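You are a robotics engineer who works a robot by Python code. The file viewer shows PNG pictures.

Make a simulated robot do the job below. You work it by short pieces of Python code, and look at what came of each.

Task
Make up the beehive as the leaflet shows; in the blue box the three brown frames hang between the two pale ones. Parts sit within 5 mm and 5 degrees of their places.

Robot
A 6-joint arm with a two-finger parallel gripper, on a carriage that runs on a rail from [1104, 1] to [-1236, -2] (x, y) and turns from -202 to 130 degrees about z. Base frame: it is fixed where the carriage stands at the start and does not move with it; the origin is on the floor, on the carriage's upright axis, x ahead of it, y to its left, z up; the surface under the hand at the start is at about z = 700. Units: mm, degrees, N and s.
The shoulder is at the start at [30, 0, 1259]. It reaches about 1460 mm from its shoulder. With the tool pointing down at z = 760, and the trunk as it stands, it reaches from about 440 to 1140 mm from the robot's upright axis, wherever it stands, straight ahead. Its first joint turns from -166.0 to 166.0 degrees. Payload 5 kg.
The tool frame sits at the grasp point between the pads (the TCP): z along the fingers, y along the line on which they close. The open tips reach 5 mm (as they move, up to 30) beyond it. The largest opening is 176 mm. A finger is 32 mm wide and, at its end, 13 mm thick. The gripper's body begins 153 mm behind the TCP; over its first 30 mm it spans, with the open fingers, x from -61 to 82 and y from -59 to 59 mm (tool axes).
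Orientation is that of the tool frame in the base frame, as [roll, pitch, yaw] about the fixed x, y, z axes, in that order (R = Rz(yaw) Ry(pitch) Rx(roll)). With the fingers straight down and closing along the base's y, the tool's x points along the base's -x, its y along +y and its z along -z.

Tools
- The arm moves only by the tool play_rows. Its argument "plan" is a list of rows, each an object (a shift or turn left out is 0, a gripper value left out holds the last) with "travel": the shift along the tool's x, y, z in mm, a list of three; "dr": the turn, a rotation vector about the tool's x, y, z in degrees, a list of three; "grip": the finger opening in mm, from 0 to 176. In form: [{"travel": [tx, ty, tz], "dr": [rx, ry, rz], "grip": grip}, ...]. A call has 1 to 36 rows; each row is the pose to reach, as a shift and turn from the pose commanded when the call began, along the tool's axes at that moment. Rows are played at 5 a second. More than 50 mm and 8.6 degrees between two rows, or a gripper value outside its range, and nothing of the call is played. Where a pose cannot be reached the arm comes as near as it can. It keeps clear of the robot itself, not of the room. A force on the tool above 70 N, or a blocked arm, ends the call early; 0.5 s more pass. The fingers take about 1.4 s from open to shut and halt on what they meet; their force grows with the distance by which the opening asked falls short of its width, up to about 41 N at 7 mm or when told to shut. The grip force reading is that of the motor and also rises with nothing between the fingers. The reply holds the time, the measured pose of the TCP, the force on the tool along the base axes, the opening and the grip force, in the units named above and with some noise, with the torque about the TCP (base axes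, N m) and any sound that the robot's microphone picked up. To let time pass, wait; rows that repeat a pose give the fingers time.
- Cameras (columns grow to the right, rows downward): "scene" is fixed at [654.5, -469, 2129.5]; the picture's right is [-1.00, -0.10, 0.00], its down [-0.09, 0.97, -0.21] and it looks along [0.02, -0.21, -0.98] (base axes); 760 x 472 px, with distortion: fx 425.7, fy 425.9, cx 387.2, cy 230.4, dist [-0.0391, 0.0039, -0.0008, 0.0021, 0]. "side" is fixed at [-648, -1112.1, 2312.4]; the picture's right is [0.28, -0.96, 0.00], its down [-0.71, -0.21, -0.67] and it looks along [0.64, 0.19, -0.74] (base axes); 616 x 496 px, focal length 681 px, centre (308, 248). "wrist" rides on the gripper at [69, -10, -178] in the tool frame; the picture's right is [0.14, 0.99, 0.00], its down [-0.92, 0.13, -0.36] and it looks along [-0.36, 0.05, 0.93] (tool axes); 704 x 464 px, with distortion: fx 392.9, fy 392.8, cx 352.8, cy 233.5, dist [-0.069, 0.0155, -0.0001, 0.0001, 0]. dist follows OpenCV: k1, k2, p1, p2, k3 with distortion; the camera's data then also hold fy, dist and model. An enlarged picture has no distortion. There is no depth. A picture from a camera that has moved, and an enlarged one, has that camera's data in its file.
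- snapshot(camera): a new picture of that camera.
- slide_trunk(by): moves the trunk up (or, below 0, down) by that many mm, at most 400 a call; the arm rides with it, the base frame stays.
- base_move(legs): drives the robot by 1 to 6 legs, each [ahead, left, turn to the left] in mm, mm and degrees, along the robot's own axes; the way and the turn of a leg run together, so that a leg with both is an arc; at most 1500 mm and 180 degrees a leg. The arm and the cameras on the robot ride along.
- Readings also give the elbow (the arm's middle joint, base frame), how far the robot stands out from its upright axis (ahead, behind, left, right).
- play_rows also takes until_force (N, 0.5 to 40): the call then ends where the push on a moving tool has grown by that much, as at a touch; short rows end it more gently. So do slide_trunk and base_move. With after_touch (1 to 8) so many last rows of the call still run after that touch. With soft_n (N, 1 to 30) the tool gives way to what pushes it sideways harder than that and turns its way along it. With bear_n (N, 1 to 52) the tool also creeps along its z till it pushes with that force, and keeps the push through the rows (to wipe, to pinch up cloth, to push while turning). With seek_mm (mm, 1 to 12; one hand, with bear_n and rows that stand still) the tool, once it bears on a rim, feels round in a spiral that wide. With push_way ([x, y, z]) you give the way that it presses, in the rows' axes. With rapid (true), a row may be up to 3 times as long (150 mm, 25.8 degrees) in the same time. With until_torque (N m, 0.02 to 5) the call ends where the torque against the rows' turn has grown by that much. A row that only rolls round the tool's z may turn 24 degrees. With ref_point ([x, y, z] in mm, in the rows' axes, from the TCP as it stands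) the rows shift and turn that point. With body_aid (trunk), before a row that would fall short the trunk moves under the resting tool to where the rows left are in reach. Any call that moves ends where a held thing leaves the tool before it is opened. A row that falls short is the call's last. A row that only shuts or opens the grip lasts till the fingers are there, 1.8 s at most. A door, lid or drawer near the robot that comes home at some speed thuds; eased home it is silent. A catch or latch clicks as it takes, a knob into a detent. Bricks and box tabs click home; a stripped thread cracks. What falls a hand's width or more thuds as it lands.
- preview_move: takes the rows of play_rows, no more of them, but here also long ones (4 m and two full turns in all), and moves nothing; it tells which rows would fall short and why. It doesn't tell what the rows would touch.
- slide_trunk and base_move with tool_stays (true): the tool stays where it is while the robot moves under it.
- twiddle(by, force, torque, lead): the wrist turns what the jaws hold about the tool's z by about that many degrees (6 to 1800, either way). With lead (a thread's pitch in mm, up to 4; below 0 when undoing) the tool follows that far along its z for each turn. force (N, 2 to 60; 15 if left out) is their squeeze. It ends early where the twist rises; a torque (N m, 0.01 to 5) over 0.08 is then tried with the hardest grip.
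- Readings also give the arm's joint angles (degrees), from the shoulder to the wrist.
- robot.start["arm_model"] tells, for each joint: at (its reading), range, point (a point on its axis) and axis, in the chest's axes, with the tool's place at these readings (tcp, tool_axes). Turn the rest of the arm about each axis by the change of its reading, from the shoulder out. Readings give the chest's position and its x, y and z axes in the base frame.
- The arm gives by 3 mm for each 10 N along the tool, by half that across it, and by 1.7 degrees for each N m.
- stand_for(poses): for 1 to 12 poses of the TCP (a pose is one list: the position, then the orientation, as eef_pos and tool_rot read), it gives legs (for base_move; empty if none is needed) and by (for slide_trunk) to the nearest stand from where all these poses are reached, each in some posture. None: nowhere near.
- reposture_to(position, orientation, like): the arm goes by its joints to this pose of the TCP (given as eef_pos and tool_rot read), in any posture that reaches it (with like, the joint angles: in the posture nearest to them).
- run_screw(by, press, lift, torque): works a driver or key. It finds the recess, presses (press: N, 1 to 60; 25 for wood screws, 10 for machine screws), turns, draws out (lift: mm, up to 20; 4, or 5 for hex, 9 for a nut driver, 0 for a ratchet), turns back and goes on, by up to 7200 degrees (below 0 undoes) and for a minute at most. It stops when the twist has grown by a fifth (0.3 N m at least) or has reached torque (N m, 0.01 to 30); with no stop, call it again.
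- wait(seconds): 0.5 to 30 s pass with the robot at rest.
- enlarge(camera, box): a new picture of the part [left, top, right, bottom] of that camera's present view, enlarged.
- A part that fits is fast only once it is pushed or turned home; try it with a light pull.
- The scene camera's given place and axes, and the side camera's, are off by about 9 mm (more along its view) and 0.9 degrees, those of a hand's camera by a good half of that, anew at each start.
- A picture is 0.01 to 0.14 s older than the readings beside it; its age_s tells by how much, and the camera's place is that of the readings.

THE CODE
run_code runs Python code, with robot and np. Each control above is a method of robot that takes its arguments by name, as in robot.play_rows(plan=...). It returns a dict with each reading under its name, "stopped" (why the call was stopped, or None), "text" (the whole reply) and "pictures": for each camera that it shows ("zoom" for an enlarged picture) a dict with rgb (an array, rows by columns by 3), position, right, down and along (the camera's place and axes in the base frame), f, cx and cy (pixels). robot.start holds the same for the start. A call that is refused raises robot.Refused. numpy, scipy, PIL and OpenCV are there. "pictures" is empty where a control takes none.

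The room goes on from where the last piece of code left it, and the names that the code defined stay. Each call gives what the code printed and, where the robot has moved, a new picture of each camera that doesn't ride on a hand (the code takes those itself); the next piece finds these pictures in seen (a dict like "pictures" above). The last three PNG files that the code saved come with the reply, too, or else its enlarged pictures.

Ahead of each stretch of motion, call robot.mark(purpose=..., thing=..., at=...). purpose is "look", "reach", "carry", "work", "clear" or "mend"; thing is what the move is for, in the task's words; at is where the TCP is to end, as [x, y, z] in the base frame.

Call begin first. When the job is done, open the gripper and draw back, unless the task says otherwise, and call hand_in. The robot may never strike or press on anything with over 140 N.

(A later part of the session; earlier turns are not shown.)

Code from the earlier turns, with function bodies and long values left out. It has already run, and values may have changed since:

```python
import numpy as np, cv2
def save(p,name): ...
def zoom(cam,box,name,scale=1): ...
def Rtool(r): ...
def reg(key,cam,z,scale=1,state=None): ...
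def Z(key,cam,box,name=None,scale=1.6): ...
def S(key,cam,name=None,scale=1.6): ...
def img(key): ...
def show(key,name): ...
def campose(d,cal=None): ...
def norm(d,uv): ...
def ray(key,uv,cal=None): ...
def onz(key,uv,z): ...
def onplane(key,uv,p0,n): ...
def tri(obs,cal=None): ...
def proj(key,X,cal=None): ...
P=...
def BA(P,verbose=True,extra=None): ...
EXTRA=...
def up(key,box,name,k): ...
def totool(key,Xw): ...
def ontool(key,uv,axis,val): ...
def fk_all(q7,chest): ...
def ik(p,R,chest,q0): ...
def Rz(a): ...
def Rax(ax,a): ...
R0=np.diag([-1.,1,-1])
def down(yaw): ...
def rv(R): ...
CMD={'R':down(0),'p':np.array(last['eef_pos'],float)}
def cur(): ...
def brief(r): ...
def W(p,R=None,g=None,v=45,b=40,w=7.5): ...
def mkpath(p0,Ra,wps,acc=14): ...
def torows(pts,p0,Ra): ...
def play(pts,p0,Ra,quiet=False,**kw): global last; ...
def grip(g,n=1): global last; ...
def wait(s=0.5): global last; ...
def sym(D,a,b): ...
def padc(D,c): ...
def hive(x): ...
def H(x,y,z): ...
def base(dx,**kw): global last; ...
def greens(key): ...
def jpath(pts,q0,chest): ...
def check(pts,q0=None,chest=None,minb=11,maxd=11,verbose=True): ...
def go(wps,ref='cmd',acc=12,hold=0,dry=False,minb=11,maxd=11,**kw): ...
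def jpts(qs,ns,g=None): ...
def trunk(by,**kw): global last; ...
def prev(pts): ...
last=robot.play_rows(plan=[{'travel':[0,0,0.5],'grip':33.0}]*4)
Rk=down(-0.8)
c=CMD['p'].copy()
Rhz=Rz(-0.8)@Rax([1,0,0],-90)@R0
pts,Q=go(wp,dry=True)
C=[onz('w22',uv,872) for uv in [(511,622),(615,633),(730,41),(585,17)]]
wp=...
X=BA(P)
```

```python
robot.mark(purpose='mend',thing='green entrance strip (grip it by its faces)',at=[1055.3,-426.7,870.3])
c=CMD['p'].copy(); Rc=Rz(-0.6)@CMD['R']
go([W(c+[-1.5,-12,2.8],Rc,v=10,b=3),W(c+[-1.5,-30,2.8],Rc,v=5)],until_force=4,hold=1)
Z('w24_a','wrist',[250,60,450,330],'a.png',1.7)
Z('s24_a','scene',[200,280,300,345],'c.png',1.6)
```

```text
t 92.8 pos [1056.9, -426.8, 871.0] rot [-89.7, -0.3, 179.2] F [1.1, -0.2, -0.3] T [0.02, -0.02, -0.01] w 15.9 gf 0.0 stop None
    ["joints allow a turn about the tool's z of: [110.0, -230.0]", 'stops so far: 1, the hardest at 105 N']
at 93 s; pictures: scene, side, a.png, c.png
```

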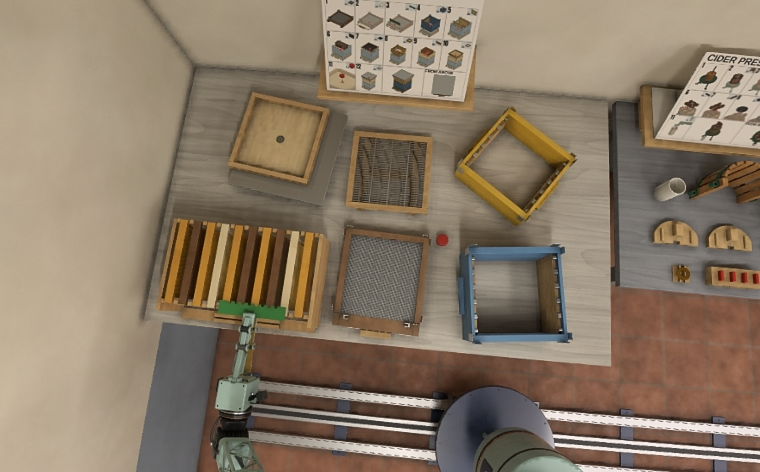

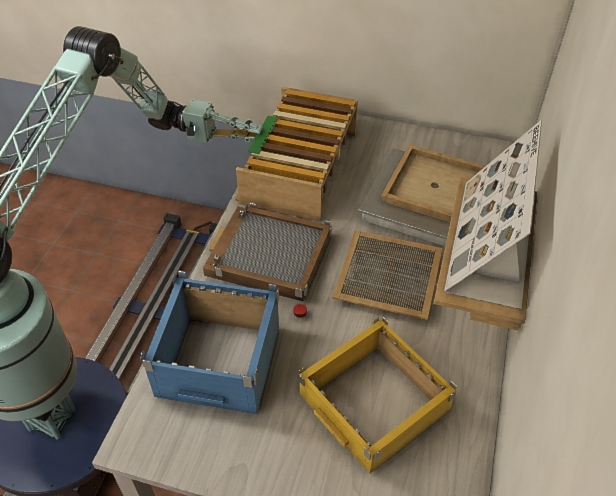

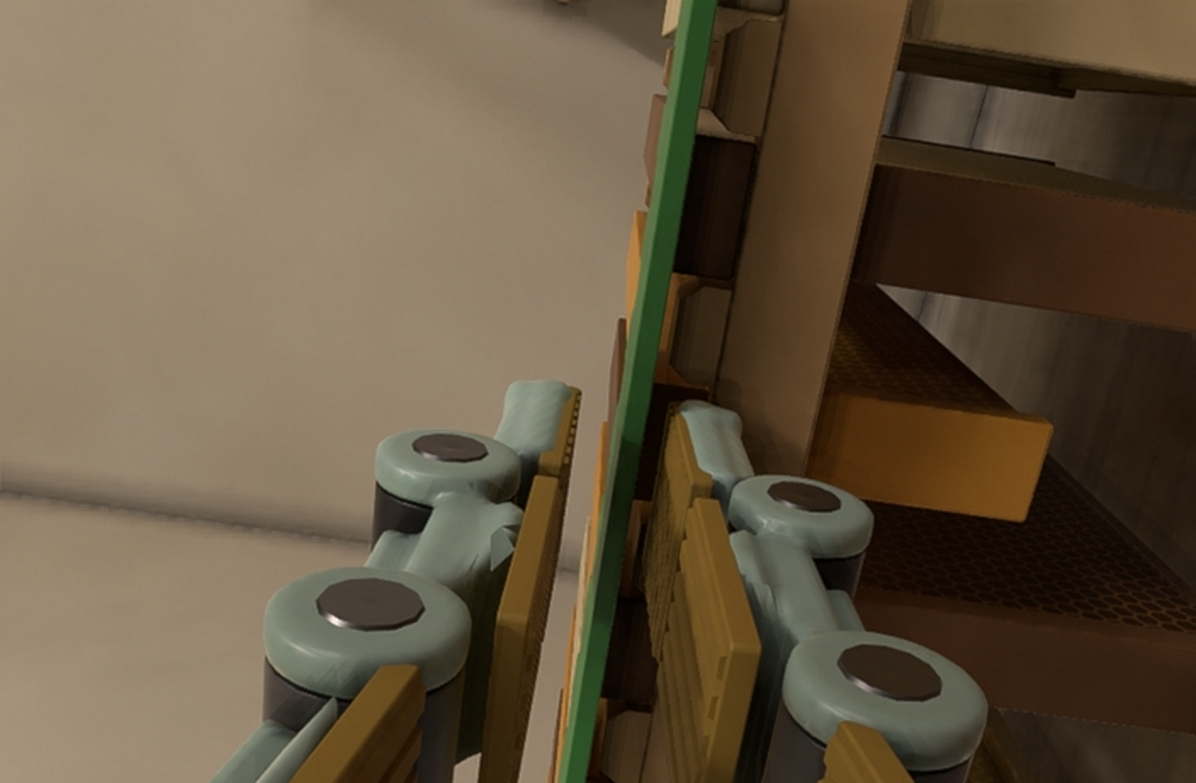

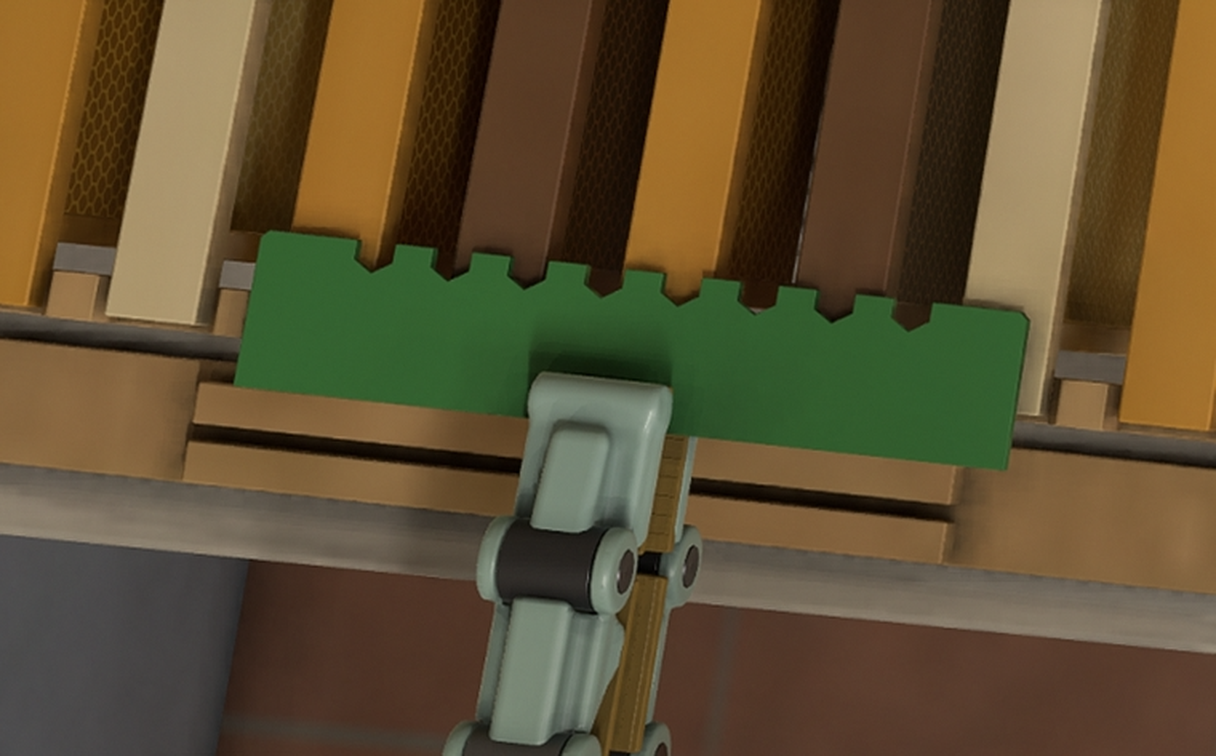

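```python
grip(0)
zt=758
A=[onz('s11_a',uv,zt) for uv in [(497,339),(492,386),(572,346),(565,395)]]
B=[onz('s11_b',uv,zt) for uv in [(564,407),(558,454),(490,400),(485,447)]]
SA=(A[0]+A[1])/2; SB=(B[0]+B[1])/2; SC=(SA+SB)/2; syaw=np.degrees(np.arctan2(*(SA-SB)[[1,0]])); print(SC,syaw)
robot.mark(purpose='carry',thing='green entrance strip',at=[SC[0],SC[1],795])
c=CMD['p'].copy(); Rg=down(syaw-0.4)
wp=[W(c+[0,3,30],CMD['R'],v=15,b=15),W([960,-430,950],Rz(-1)@Rax([1,0,0],-45)@R0,w=5,v=30,b=80),W([SC[0]+30,SC[1],950],Rg,w=5,v=35,b=45),W([SC[0],SC[1],870],Rg,v=25,b=20),W([SC[0],SC[1],828],Rg,v=15)]
pts,Q=go(wp,dry=True)
print([ ((p+R[:,2]*57).round(0).tolist()) for p,R,_ in pts])
if prev(pts):
    go(wp,hold=2); print(last['joint angles'])
    S('w25','wrist','a.png',1.7)
    Z('d25_a','side',[200,175,280,290],'b.png',1.8)
    Z('s25_a','scene',[325,290,435,345],'c.png',1.6)
```

```text
t 93.5 pos [1056.8, -427.0, 871.1] rot [-89.8, -0.3, 179.2] F [-0.3, -0.2, 0.0] T [-0.01, 0.01, -0.04] w 4.1 gf 36.1 stop None
    ['mean force: [0.06, 0.23, -0.18]', "joints allow a turn about the tool's z of: [110.0, -230.0]", 'stops so far: 1, the hardest at 105 N']
[ 690.57 -469.11  758.  ] -1.633867498765935
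check True 27 rows; min bend 30.2 max step [3.5 2.9 0.  2.1 8.5 4.5 9.8] err 0.0 end [ 43.  35.   0. 115.   0.  30. -41.] elbow range 87.0 115.0
[[1052.0, -484.0, 880.0], [1052.0, -483.0, 894.0], [1046.0, -482.0, 903.0], [1037.0, -482.0, 903.0], [1026.0, -482.0, 904.0], [1016.0, -481.0, 904.0], [1006.0, -480.0, 905.0], [996.0, -479.0, 905.0], [985.0, -477.0, 906.0], [973.0, -475.0, 907.0], [958.0, -473.0, 907.0], [939.0, -472.0, 906.0], [918.0, -472.0, 904.0], [894.0, -471.0, 902.0], [867.0, -472.0, 900.0], [841.0, -471.0, 897.0], [814.0, -471.0, 896.0], [788.0, -471.0, 894.0], [762.0, -470.0, 894.0], [734.0, -469.0, 888.0], [715.0, -469.0, 871.0], [704.0, -469.0, 849.0], [695.0, -469.0, 825.0], [692.0, -469.0, 808.0], [691.0, -469.0, 793.0], [691.0, -469.0, 778.0], [691.0, -469.0, 771.0]]
every row is in reach
t 99.4 pos [692.6, -472.0, 827.0] rot [-179.7, 0.0, 178.2] F [0.8, -0.5, -0.7] T [-0.02, 0.0, 0.0] w 4.1 gf 35.9 stop None
    ['mean force: [0.51, 0.28, -0.39]', "joints allow a turn about the tool's z of: [210.0, -130.0]", 'stops so far: 1, the hardest at 105 N']
[43.4, 35.0, 0.0, 114.8, -0.3, 30.1, -41.2]
at 99 s; pictures: scene, side, a.png, b.png, c.png
```

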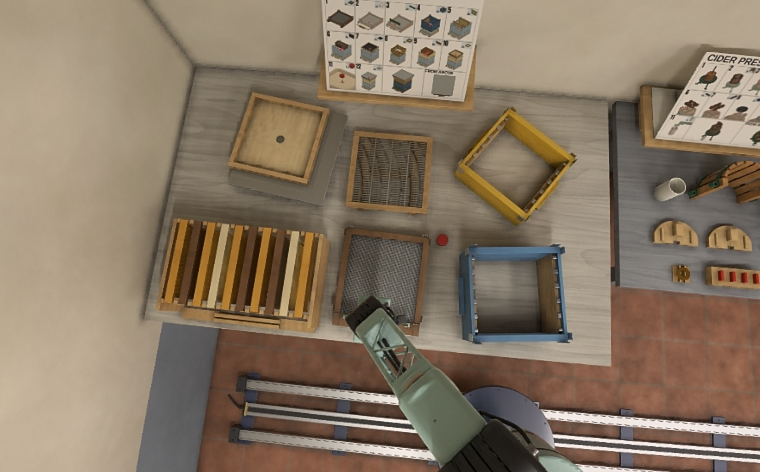

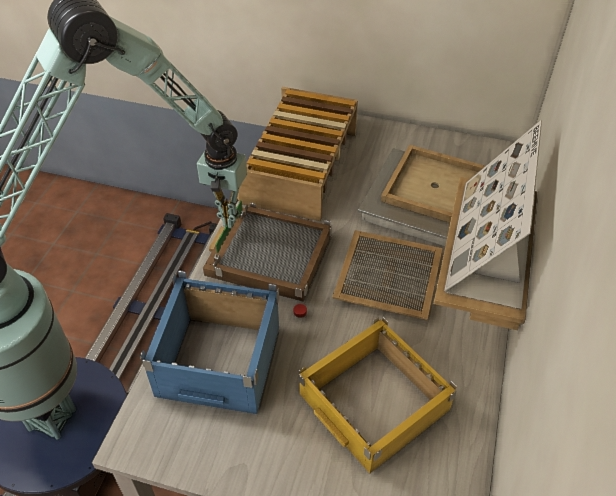

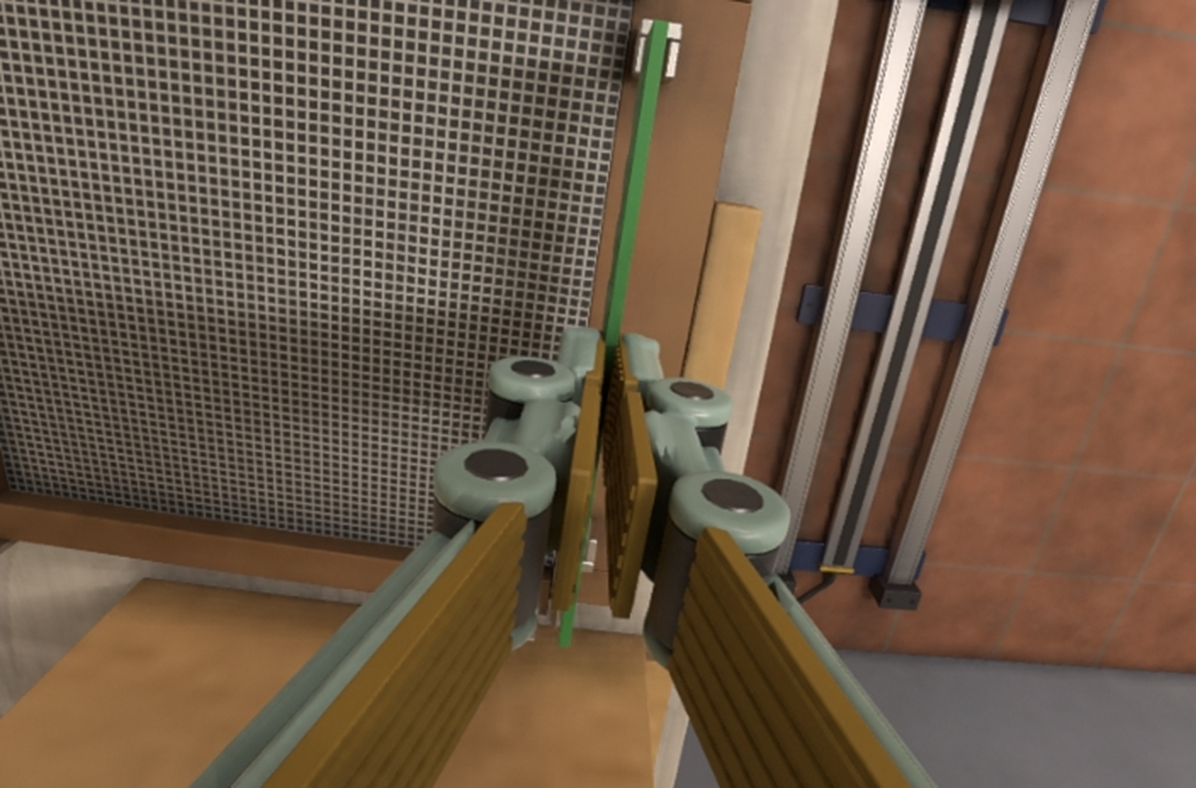

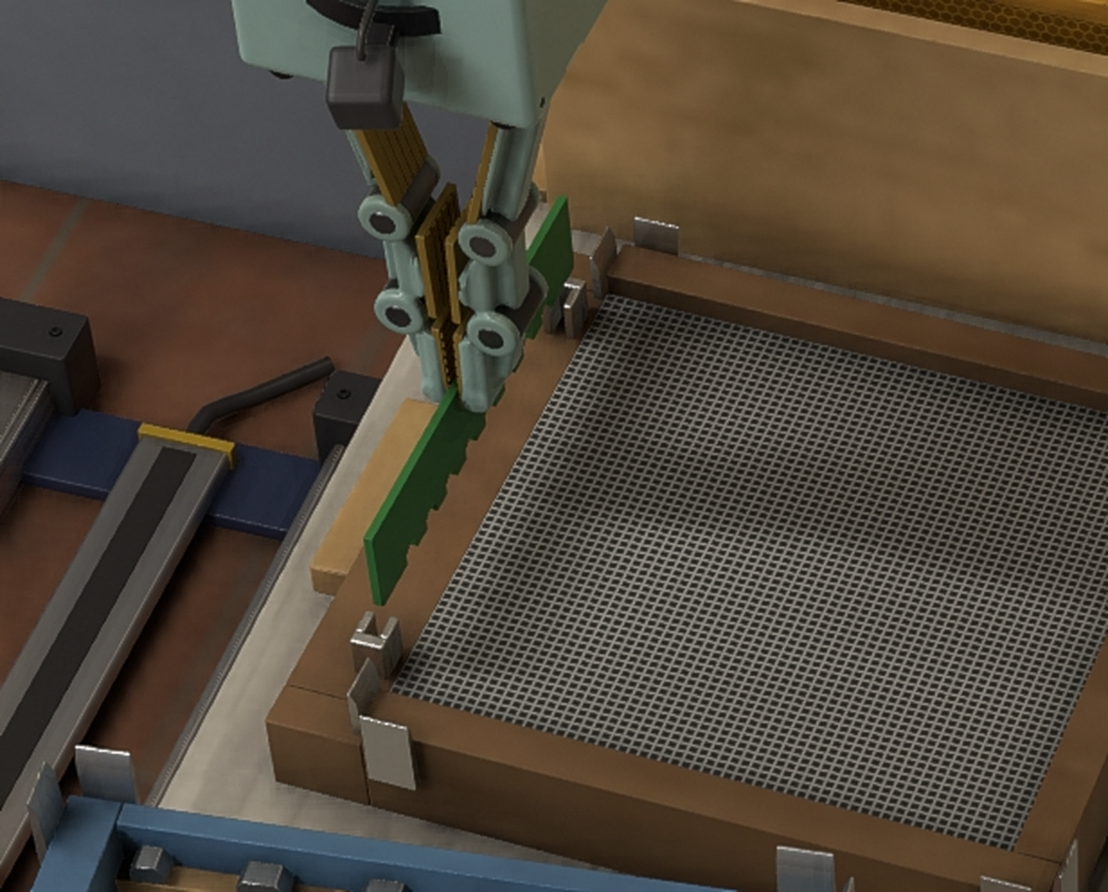

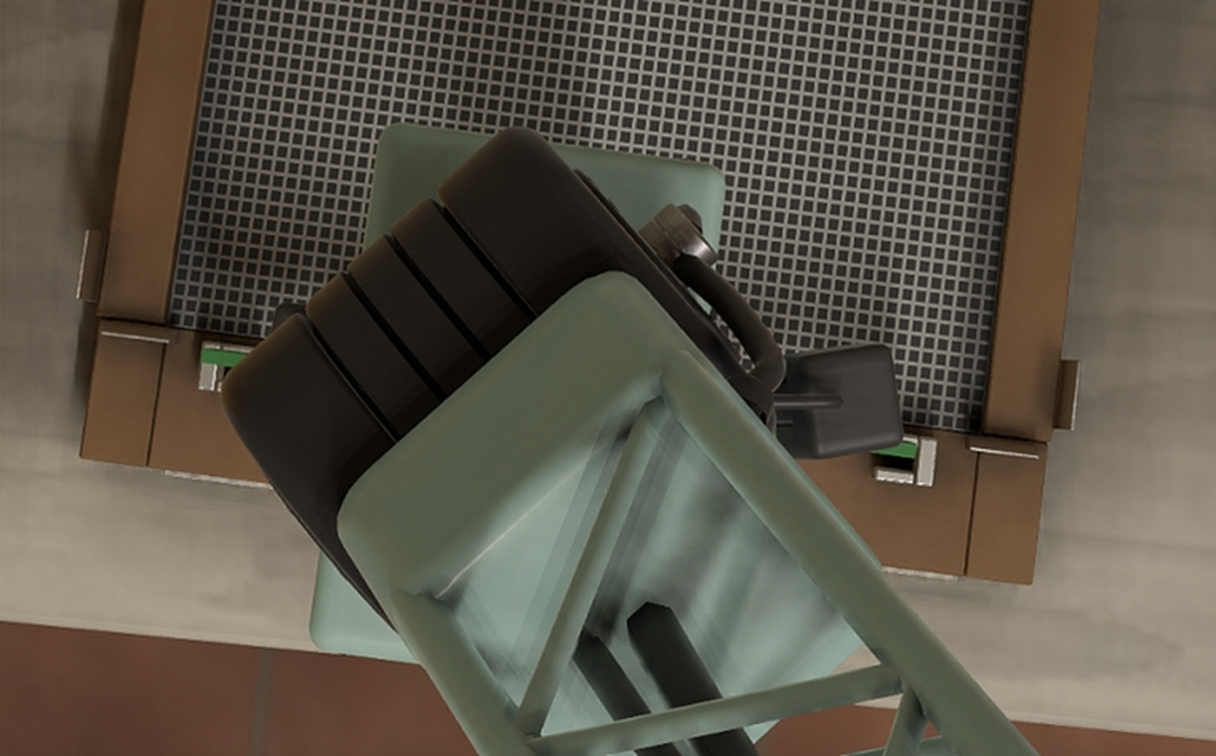

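```python
Z('s26_a','scene',[325,300,375,335],'a.png',1.6)
Z('s26_b','scene',[385,305,435,340],'b.png',1.6)
def gmask(key):
    a=np.array(img(key)).astype(int); return (a[...,1]>a[...,0]*1.3)&(a[...,1]>a[...,2]*1.3)&(a[...,1]>60)
def strip_ends(ka,kb,z):
    out=[]
    for k,side in ((ka,0),(kb,1)):
        m=gmask(k); ys,xs=np.nonzero(m)
        Xs=np.array([onz(k,(x,y),z) for x,y in zip(xs[::3],ys[::3])])
        u=Xs@(Rz(syaw)@[1,0,0]); v=Xs@(Rz(syaw)@[0,1,0])
        e=np.percentile(u,99.5 if side==0 else 0.5); sel=np.abs(u-e)<6
        S_=SA if side==0 else SB
        out.append((e-S_@(Rz(syaw)@[1,0,0]),v[sel].mean()-S_@(Rz(syaw)@[0,1,0]),np.ptp(v[sel])))
    return np.array(out)
print(strip_ends('s26_a','s26_b',810))
print(tri([('w25',(660,21)),('d25_a',(368,541))]),tri([('w25',(565,646)),('d25_a',(564,197))]))
print([onplane('d25_a',uv,[0,-468,0],Rz(syaw)@[0,1,0]) for uv in [(379,603),(368,541)]])
print(CMD['p'],rv(CMD['R']@R0.T))
```

```text
[[ 0.46 -3.61  3.93]
 [ 2.68 -2.37  4.07]]
(array([ 591.18, -468.99,  811.47]), [0.3, 0.3]) (array([ 791.03, -475.43,  810.92]), [0.5, 0.5])
[array([ 563.12, -484.06,  810.67]), array([ 561.61, -484.02,  847.  ])]
[ 690.57 -469.11  828.  ] [-0.   -0.   -2.03]
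at 99 s; pictures: a.png, b.png
```

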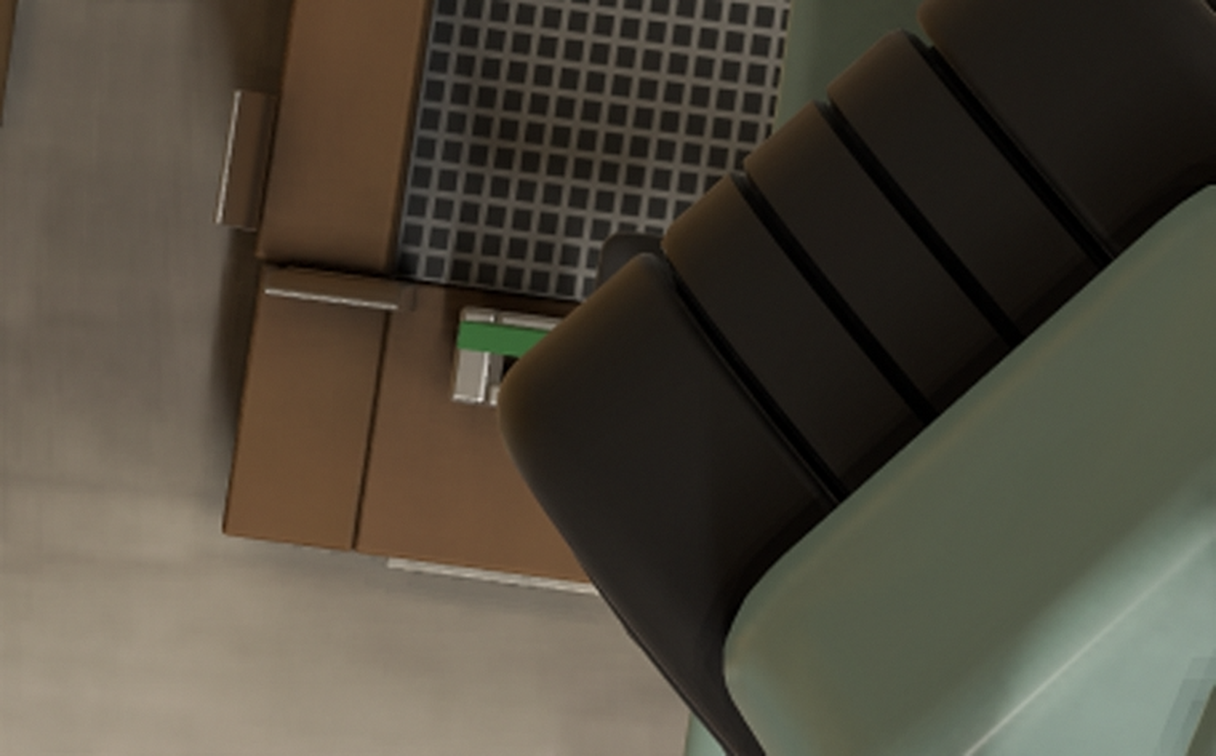

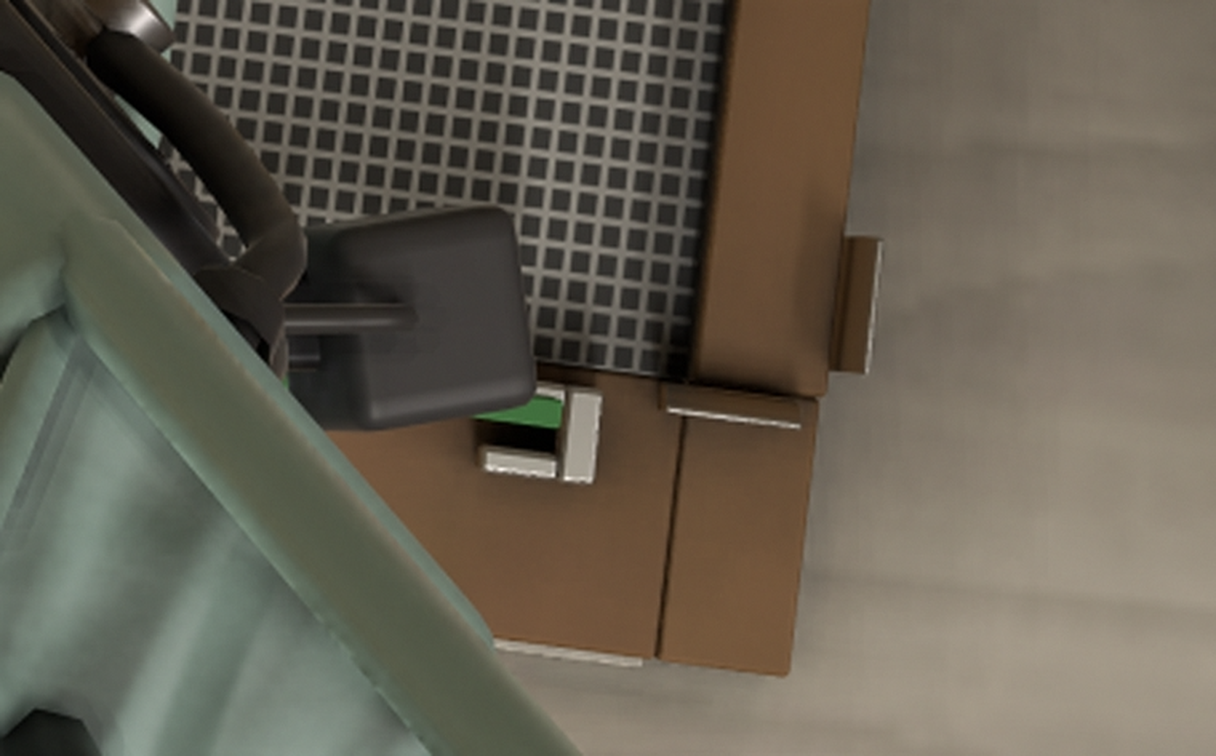

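```python
c=CMD['p'].copy()
go([W(c+[-1.5,3.0,-9],Rz(0.35)@CMD['R'],v=4)],hold=2)
Z('s26_a','scene',[325,300,375,335],'a.png',1.6)
Z('s26_b','scene',[385,305,435,340],'b.png',1.6)
print(strip_ends('s26_a','s26_b',cur()[0][2]-16))
```

```text
t 100.6 pos [689.9, -466.8, 818.8] rot [-179.8, -0.1, 178.6] F [0.0, -0.1, -1.1] T [0.04, -0.01, 0.02] w 4.1 gf 35.4 stop None
    ['mean force: [-0.06, 0.06, -0.63]', "joints allow a turn about the tool's z of: [210.0, -130.0]", 'stops so far: 1, the hardest at 105 N']
[[-1.09  1.    4.01]
 [ 1.51  0.48  4.15]]
at 101 s; pictures: scene, side, a.png, b.png
```

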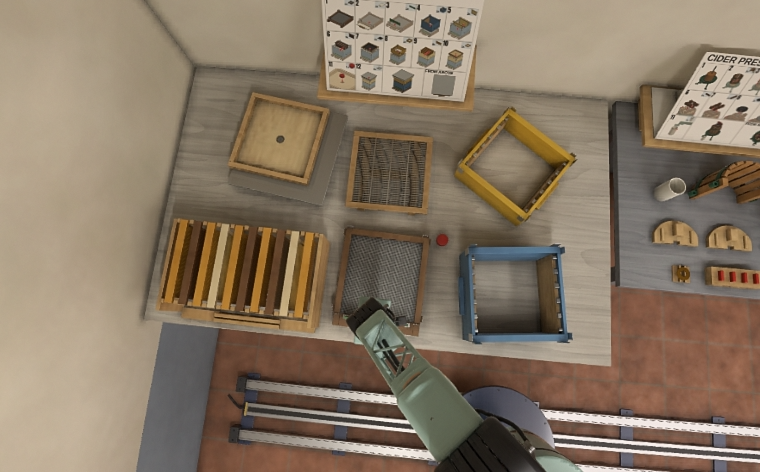

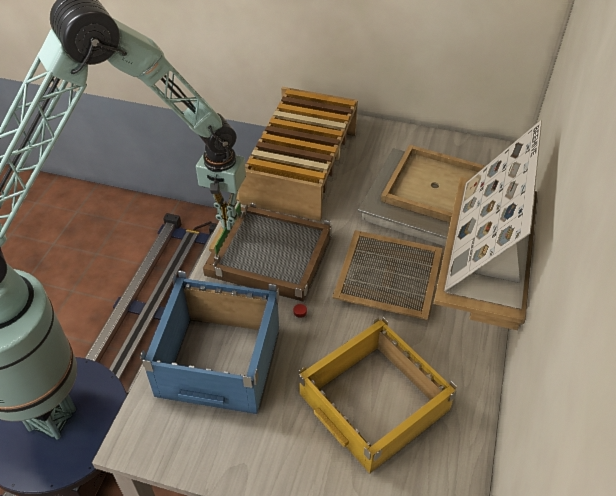

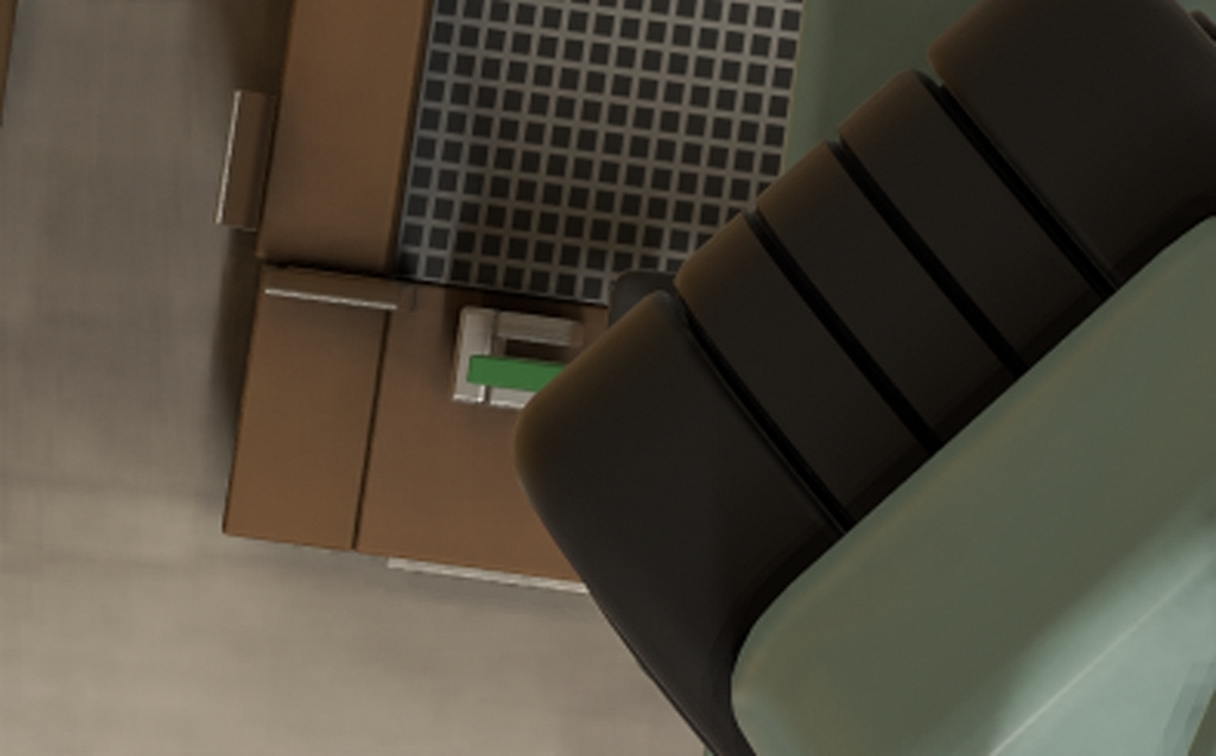

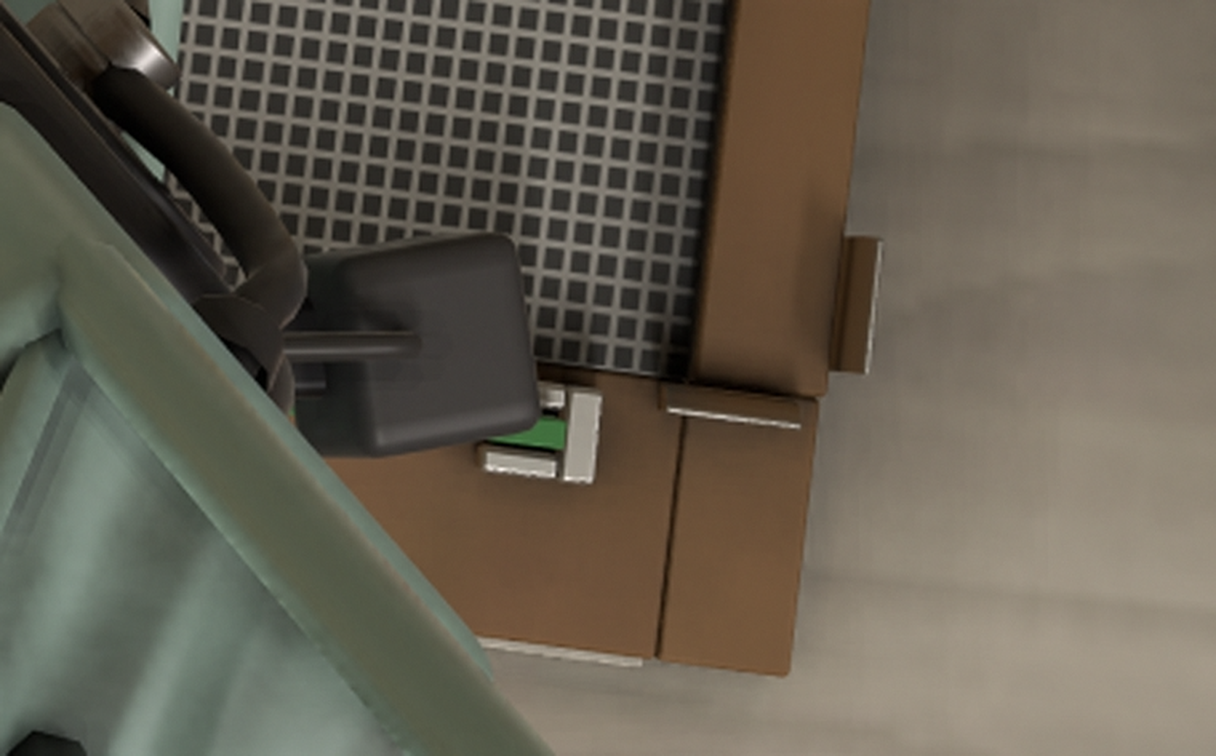

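```python
c=CMD['p'].copy()
go([W(c+[0,-0.7,-3],CMD['R'],v=2.5,b=1),W(c+[0,-0.7,-28],CMD['R'],v=2.5)],until_force=4)
Z('d27_a','side',[200,175,280,290],'b.png',1.8)
```

```text
t 103.5 pos [693.1, -468.9, 794.3] rot [-179.8, -0.1, 178.6] F [-0.8, 0.2, 0.0] T [0.01, -0.03, 0.02] w 4.1 gf 36.3 stop stopped in row 12: the force on the tool changed by as much as was asked; the commanded pose now lies on the row's line, as far along as the tool got
    ["joints allow a turn about the tool's z of: [210.0, -130.0]", 'stops so far: 1, the hardest at 105 N', "stopped in row 12: the force on the tool changed by as much as was asked; the commanded pose now lies on the row's line, as far along as the tool got"]
at 103 s; pictures: scene, side, b.png
```

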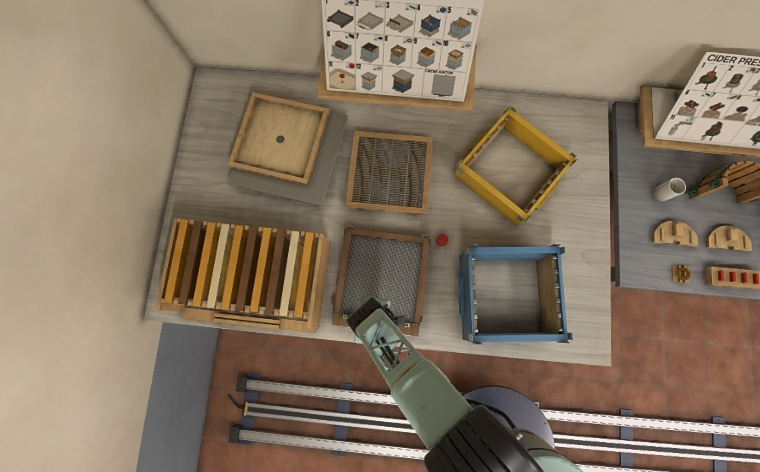

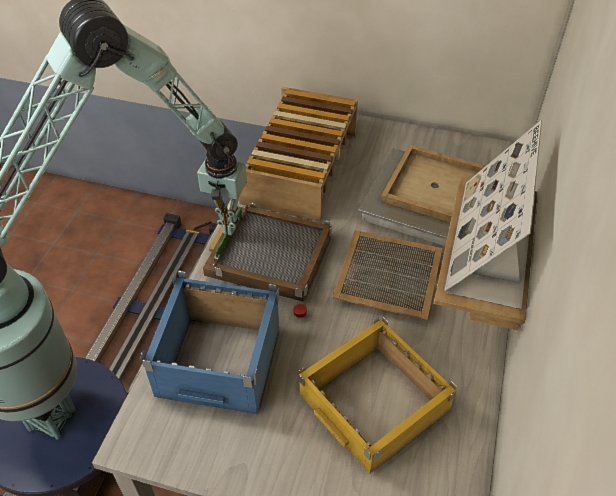

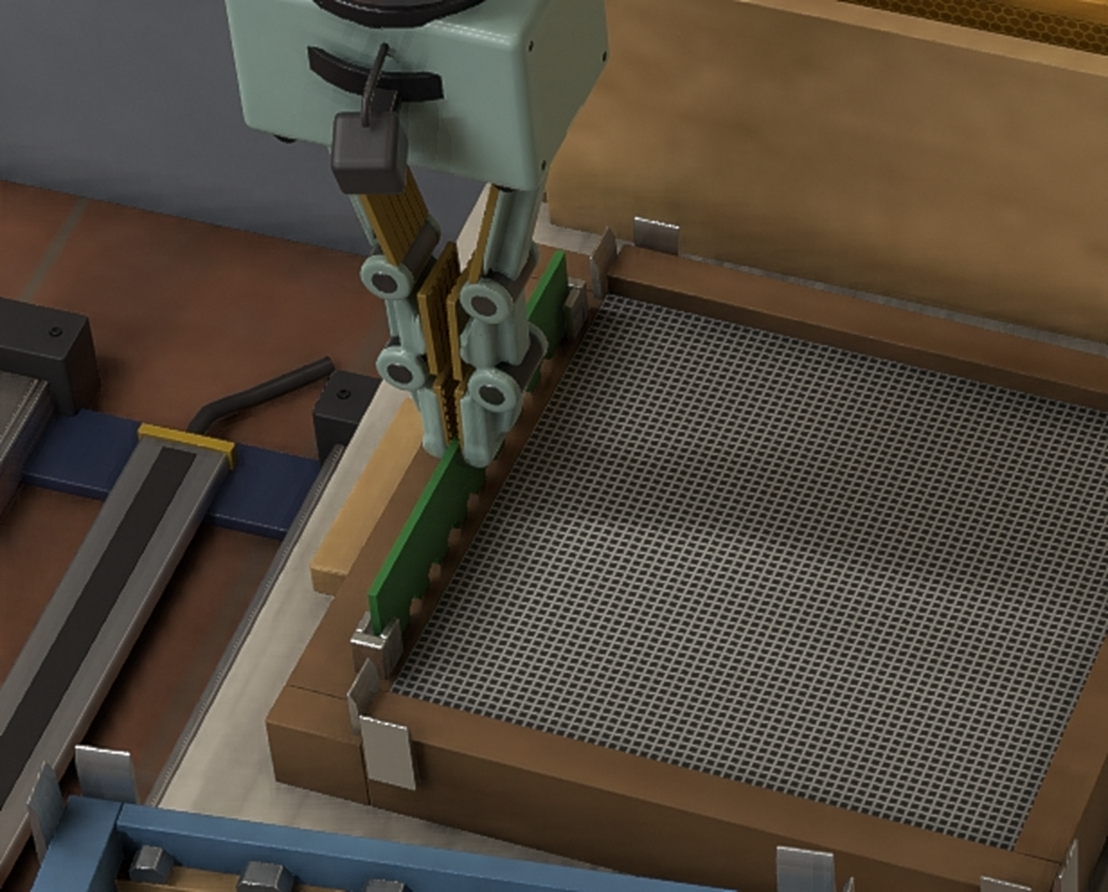

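```python
robot.mark(purpose='clear',thing='green entrance strip',at=[691,-469,900])
grip(14)
c=CMD['p'].copy()
bc=np.mean([X[k] for k in ['b_in_mm','b_in_mp','b_in_pm','b_in_pp']],axis=0); by=6.05
bg=bc+Rz(by)@[0,-130,0]; print(bc,bg)
robot.mark(purpose='reach',thing='blue box',at=[bg[0],bg[1],812])
wp=[W(c+[0,0,50],CMD['R'],v=25,b=25),W([600,-540,945],down(0),g=48,b=70,v=40),W([bg[0],bg[1],945],down(by-0.3),v=40,b=20),W([bg[0],bg[1],920],down(by-0.3),v=20)]
go(wp,hold=2); print(last['joint angles'])
S('w28','wrist','a.png',1.7)
Z('s28_a','scene',[320,215,450,345],'b.png',1.6)
```

```text
t 104.4 pos [693.2, -468.9, 794.2] rot [-179.8, -0.1, 178.6] F [0.0, -0.1, -0.5] T [-0.02, -0.01, -0.03] w 14.0 gf 0.1 stop None
    ['mean force: [-0.12, 0.35, 0.15]', "joints allow a turn about the tool's z of: [210.0, -130.0]", 'stops so far: 1, the hardest at 105 N']
[ 279.33 -588.89  864.08] [ 293.03 -718.17  864.08]
t 108.5 pos [294.0, -719.9, 922.8] rot [-179.9, -0.1, -174.0] F [0.0, 0.7, 0.5] T [-0.06, 0.01, -0.03] w 47.8 gf 0.1 stop None
    ['mean force: [0.46, 0.28, -0.42]', "joints allow a turn about the tool's z of: [260.0, -80.0]", 'stops so far: 1, the hardest at 105 N']
[82.1, 31.2, 0.0, 106.1, -0.2, 42.6, -87.9]
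at 109 s; pictures: scene, side, a.png, b.png
```

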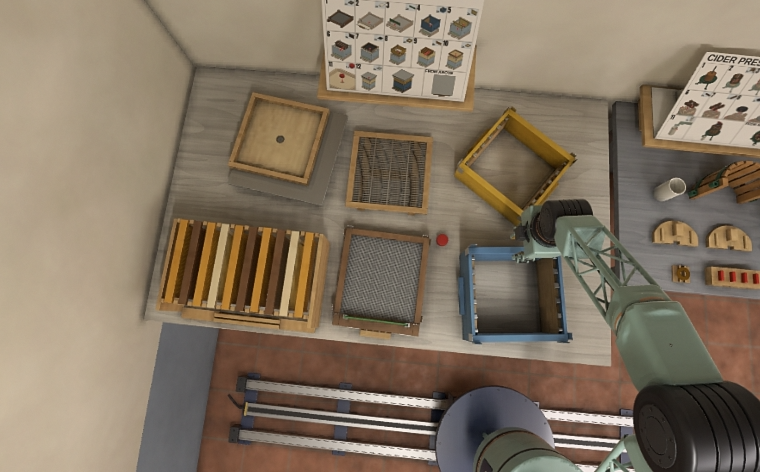

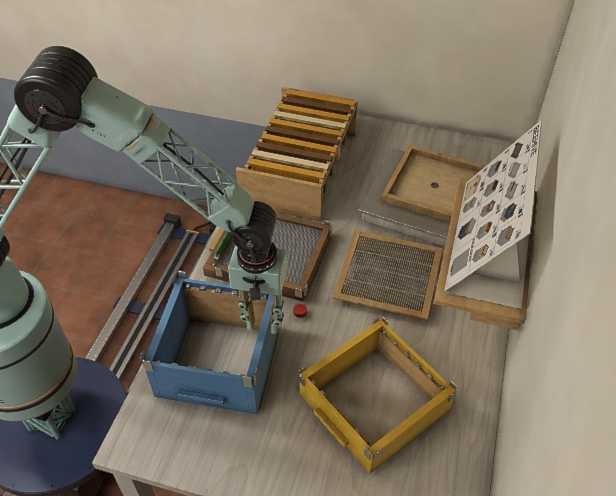

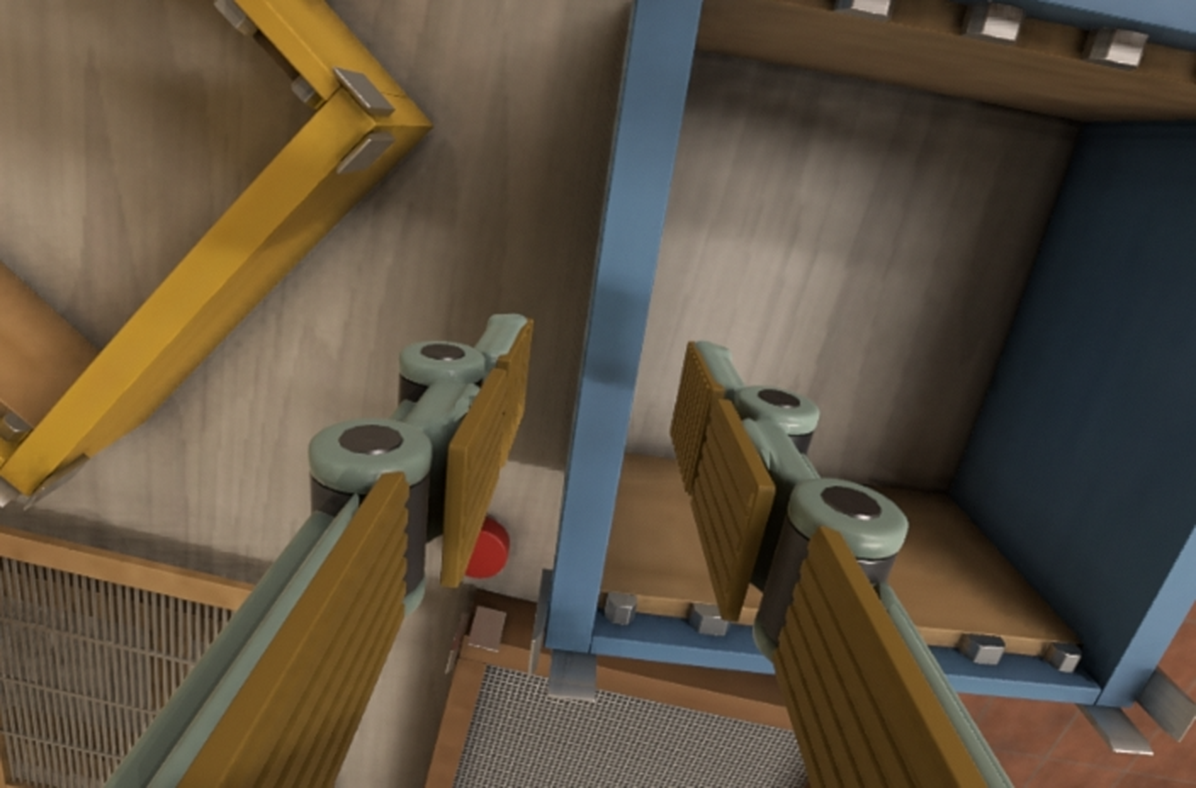

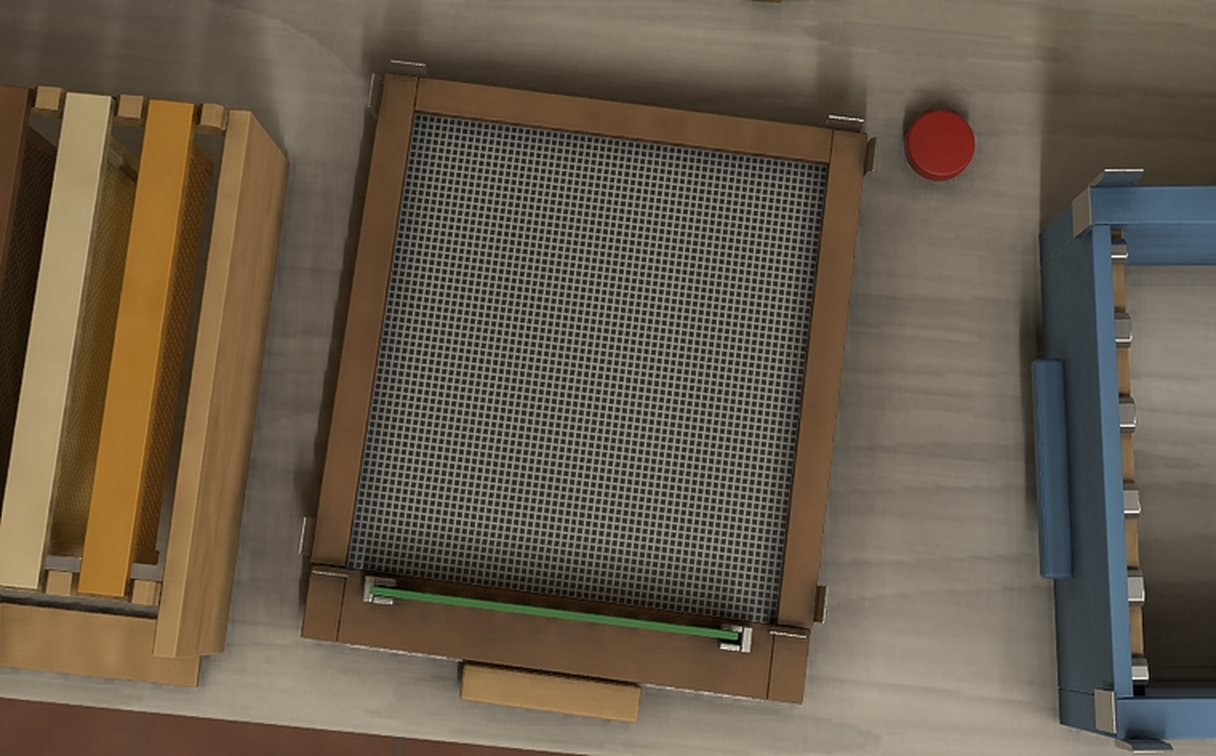

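```python
Wl=[onz('w28',uv,864) for uv in [(703,0),(592,652),(637,0),(550,648),(1101,688)]]; print(Wl)
def boxf(x,c=bc,yaw=by): return Rz(-yaw)@(np.array(x)-c)
print([boxf(x) for x in Wl])
go([W([bg[0],bg[1],808],down(by-0.2),v=30,g=40)],hold=1)
grip(0)
print(boxf(cur()[0]))
robot.mark(purpose='carry',thing='blue box',at=[682,-748,858])
Gp,GR=cur(); c=CMD['p'].copy()
go([W(c+[0,0,25],CMD['R'],v=8)],hold=3)
S('w29','wrist','a.png',1.7)
Z('d29_a','side',[130,260,300,420],'b.png',1.8)
```

```text
[array([ 176.95, -720.75,  864.  ]), array([ 430.2, -693.2,  864. ]), array([ 181.98, -740.36,  864.  ]), array([ 432.78, -711.68,  864.  ]), array([ 395.36, -456.17,  864.  ])]
[array([-115.71, -120.34,   -0.08]), array([ 139.03, -119.63,   -0.08]), array([-112.77, -140.36,   -0.08]), array([ 139.66, -138.28,   -0.08]), array([129.38, 119.76,  -0.08])]
t 110.5 pos [292.2, -720.9, 810.0] rot [-179.9, -0.1, -174.0] F [-0.2, 0.2, -0.4] T [0.01, 0.0, -0.02] w 40.1 gf 0.1 stop None
    ["joints allow a turn about the tool's z of: [260.0, -80.0]", 'stops so far: 1, the hardest at 105 N']
t 111.3 pos [292.9, -718.5, 809.0] rot [-180.0, -0.1, -174.0] F [-0.1, 5.8, -0.2] T [0.05, -0.26, 0.11] w 19.9 gf 40.5 stop None
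    ['mean force: [-0.45, 2.64, 0.04]', "joints allow a turn about the tool's z of: [260.0, -80.0]", 'stops so far: 1, the hardest at 105 N']
[  -0.16 -130.32  -55.08]
t 112.9 pos [293.4, -721.1, 834.5] rot [-176.3, -0.1, -174.0] F [0.5, -2.1, -14.4] T [-1.13, 0.33, -0.33] w 19.9 gf 40.4 stop None
    ['mean force: [-0.25, -0.24, -15.39]', "joints allow a turn about the tool's z of: [260.0, -80.0]", 'stops so far: 1, the hardest at 105 N']
at 113 s; pictures: scene, side, a.png, b.png
```

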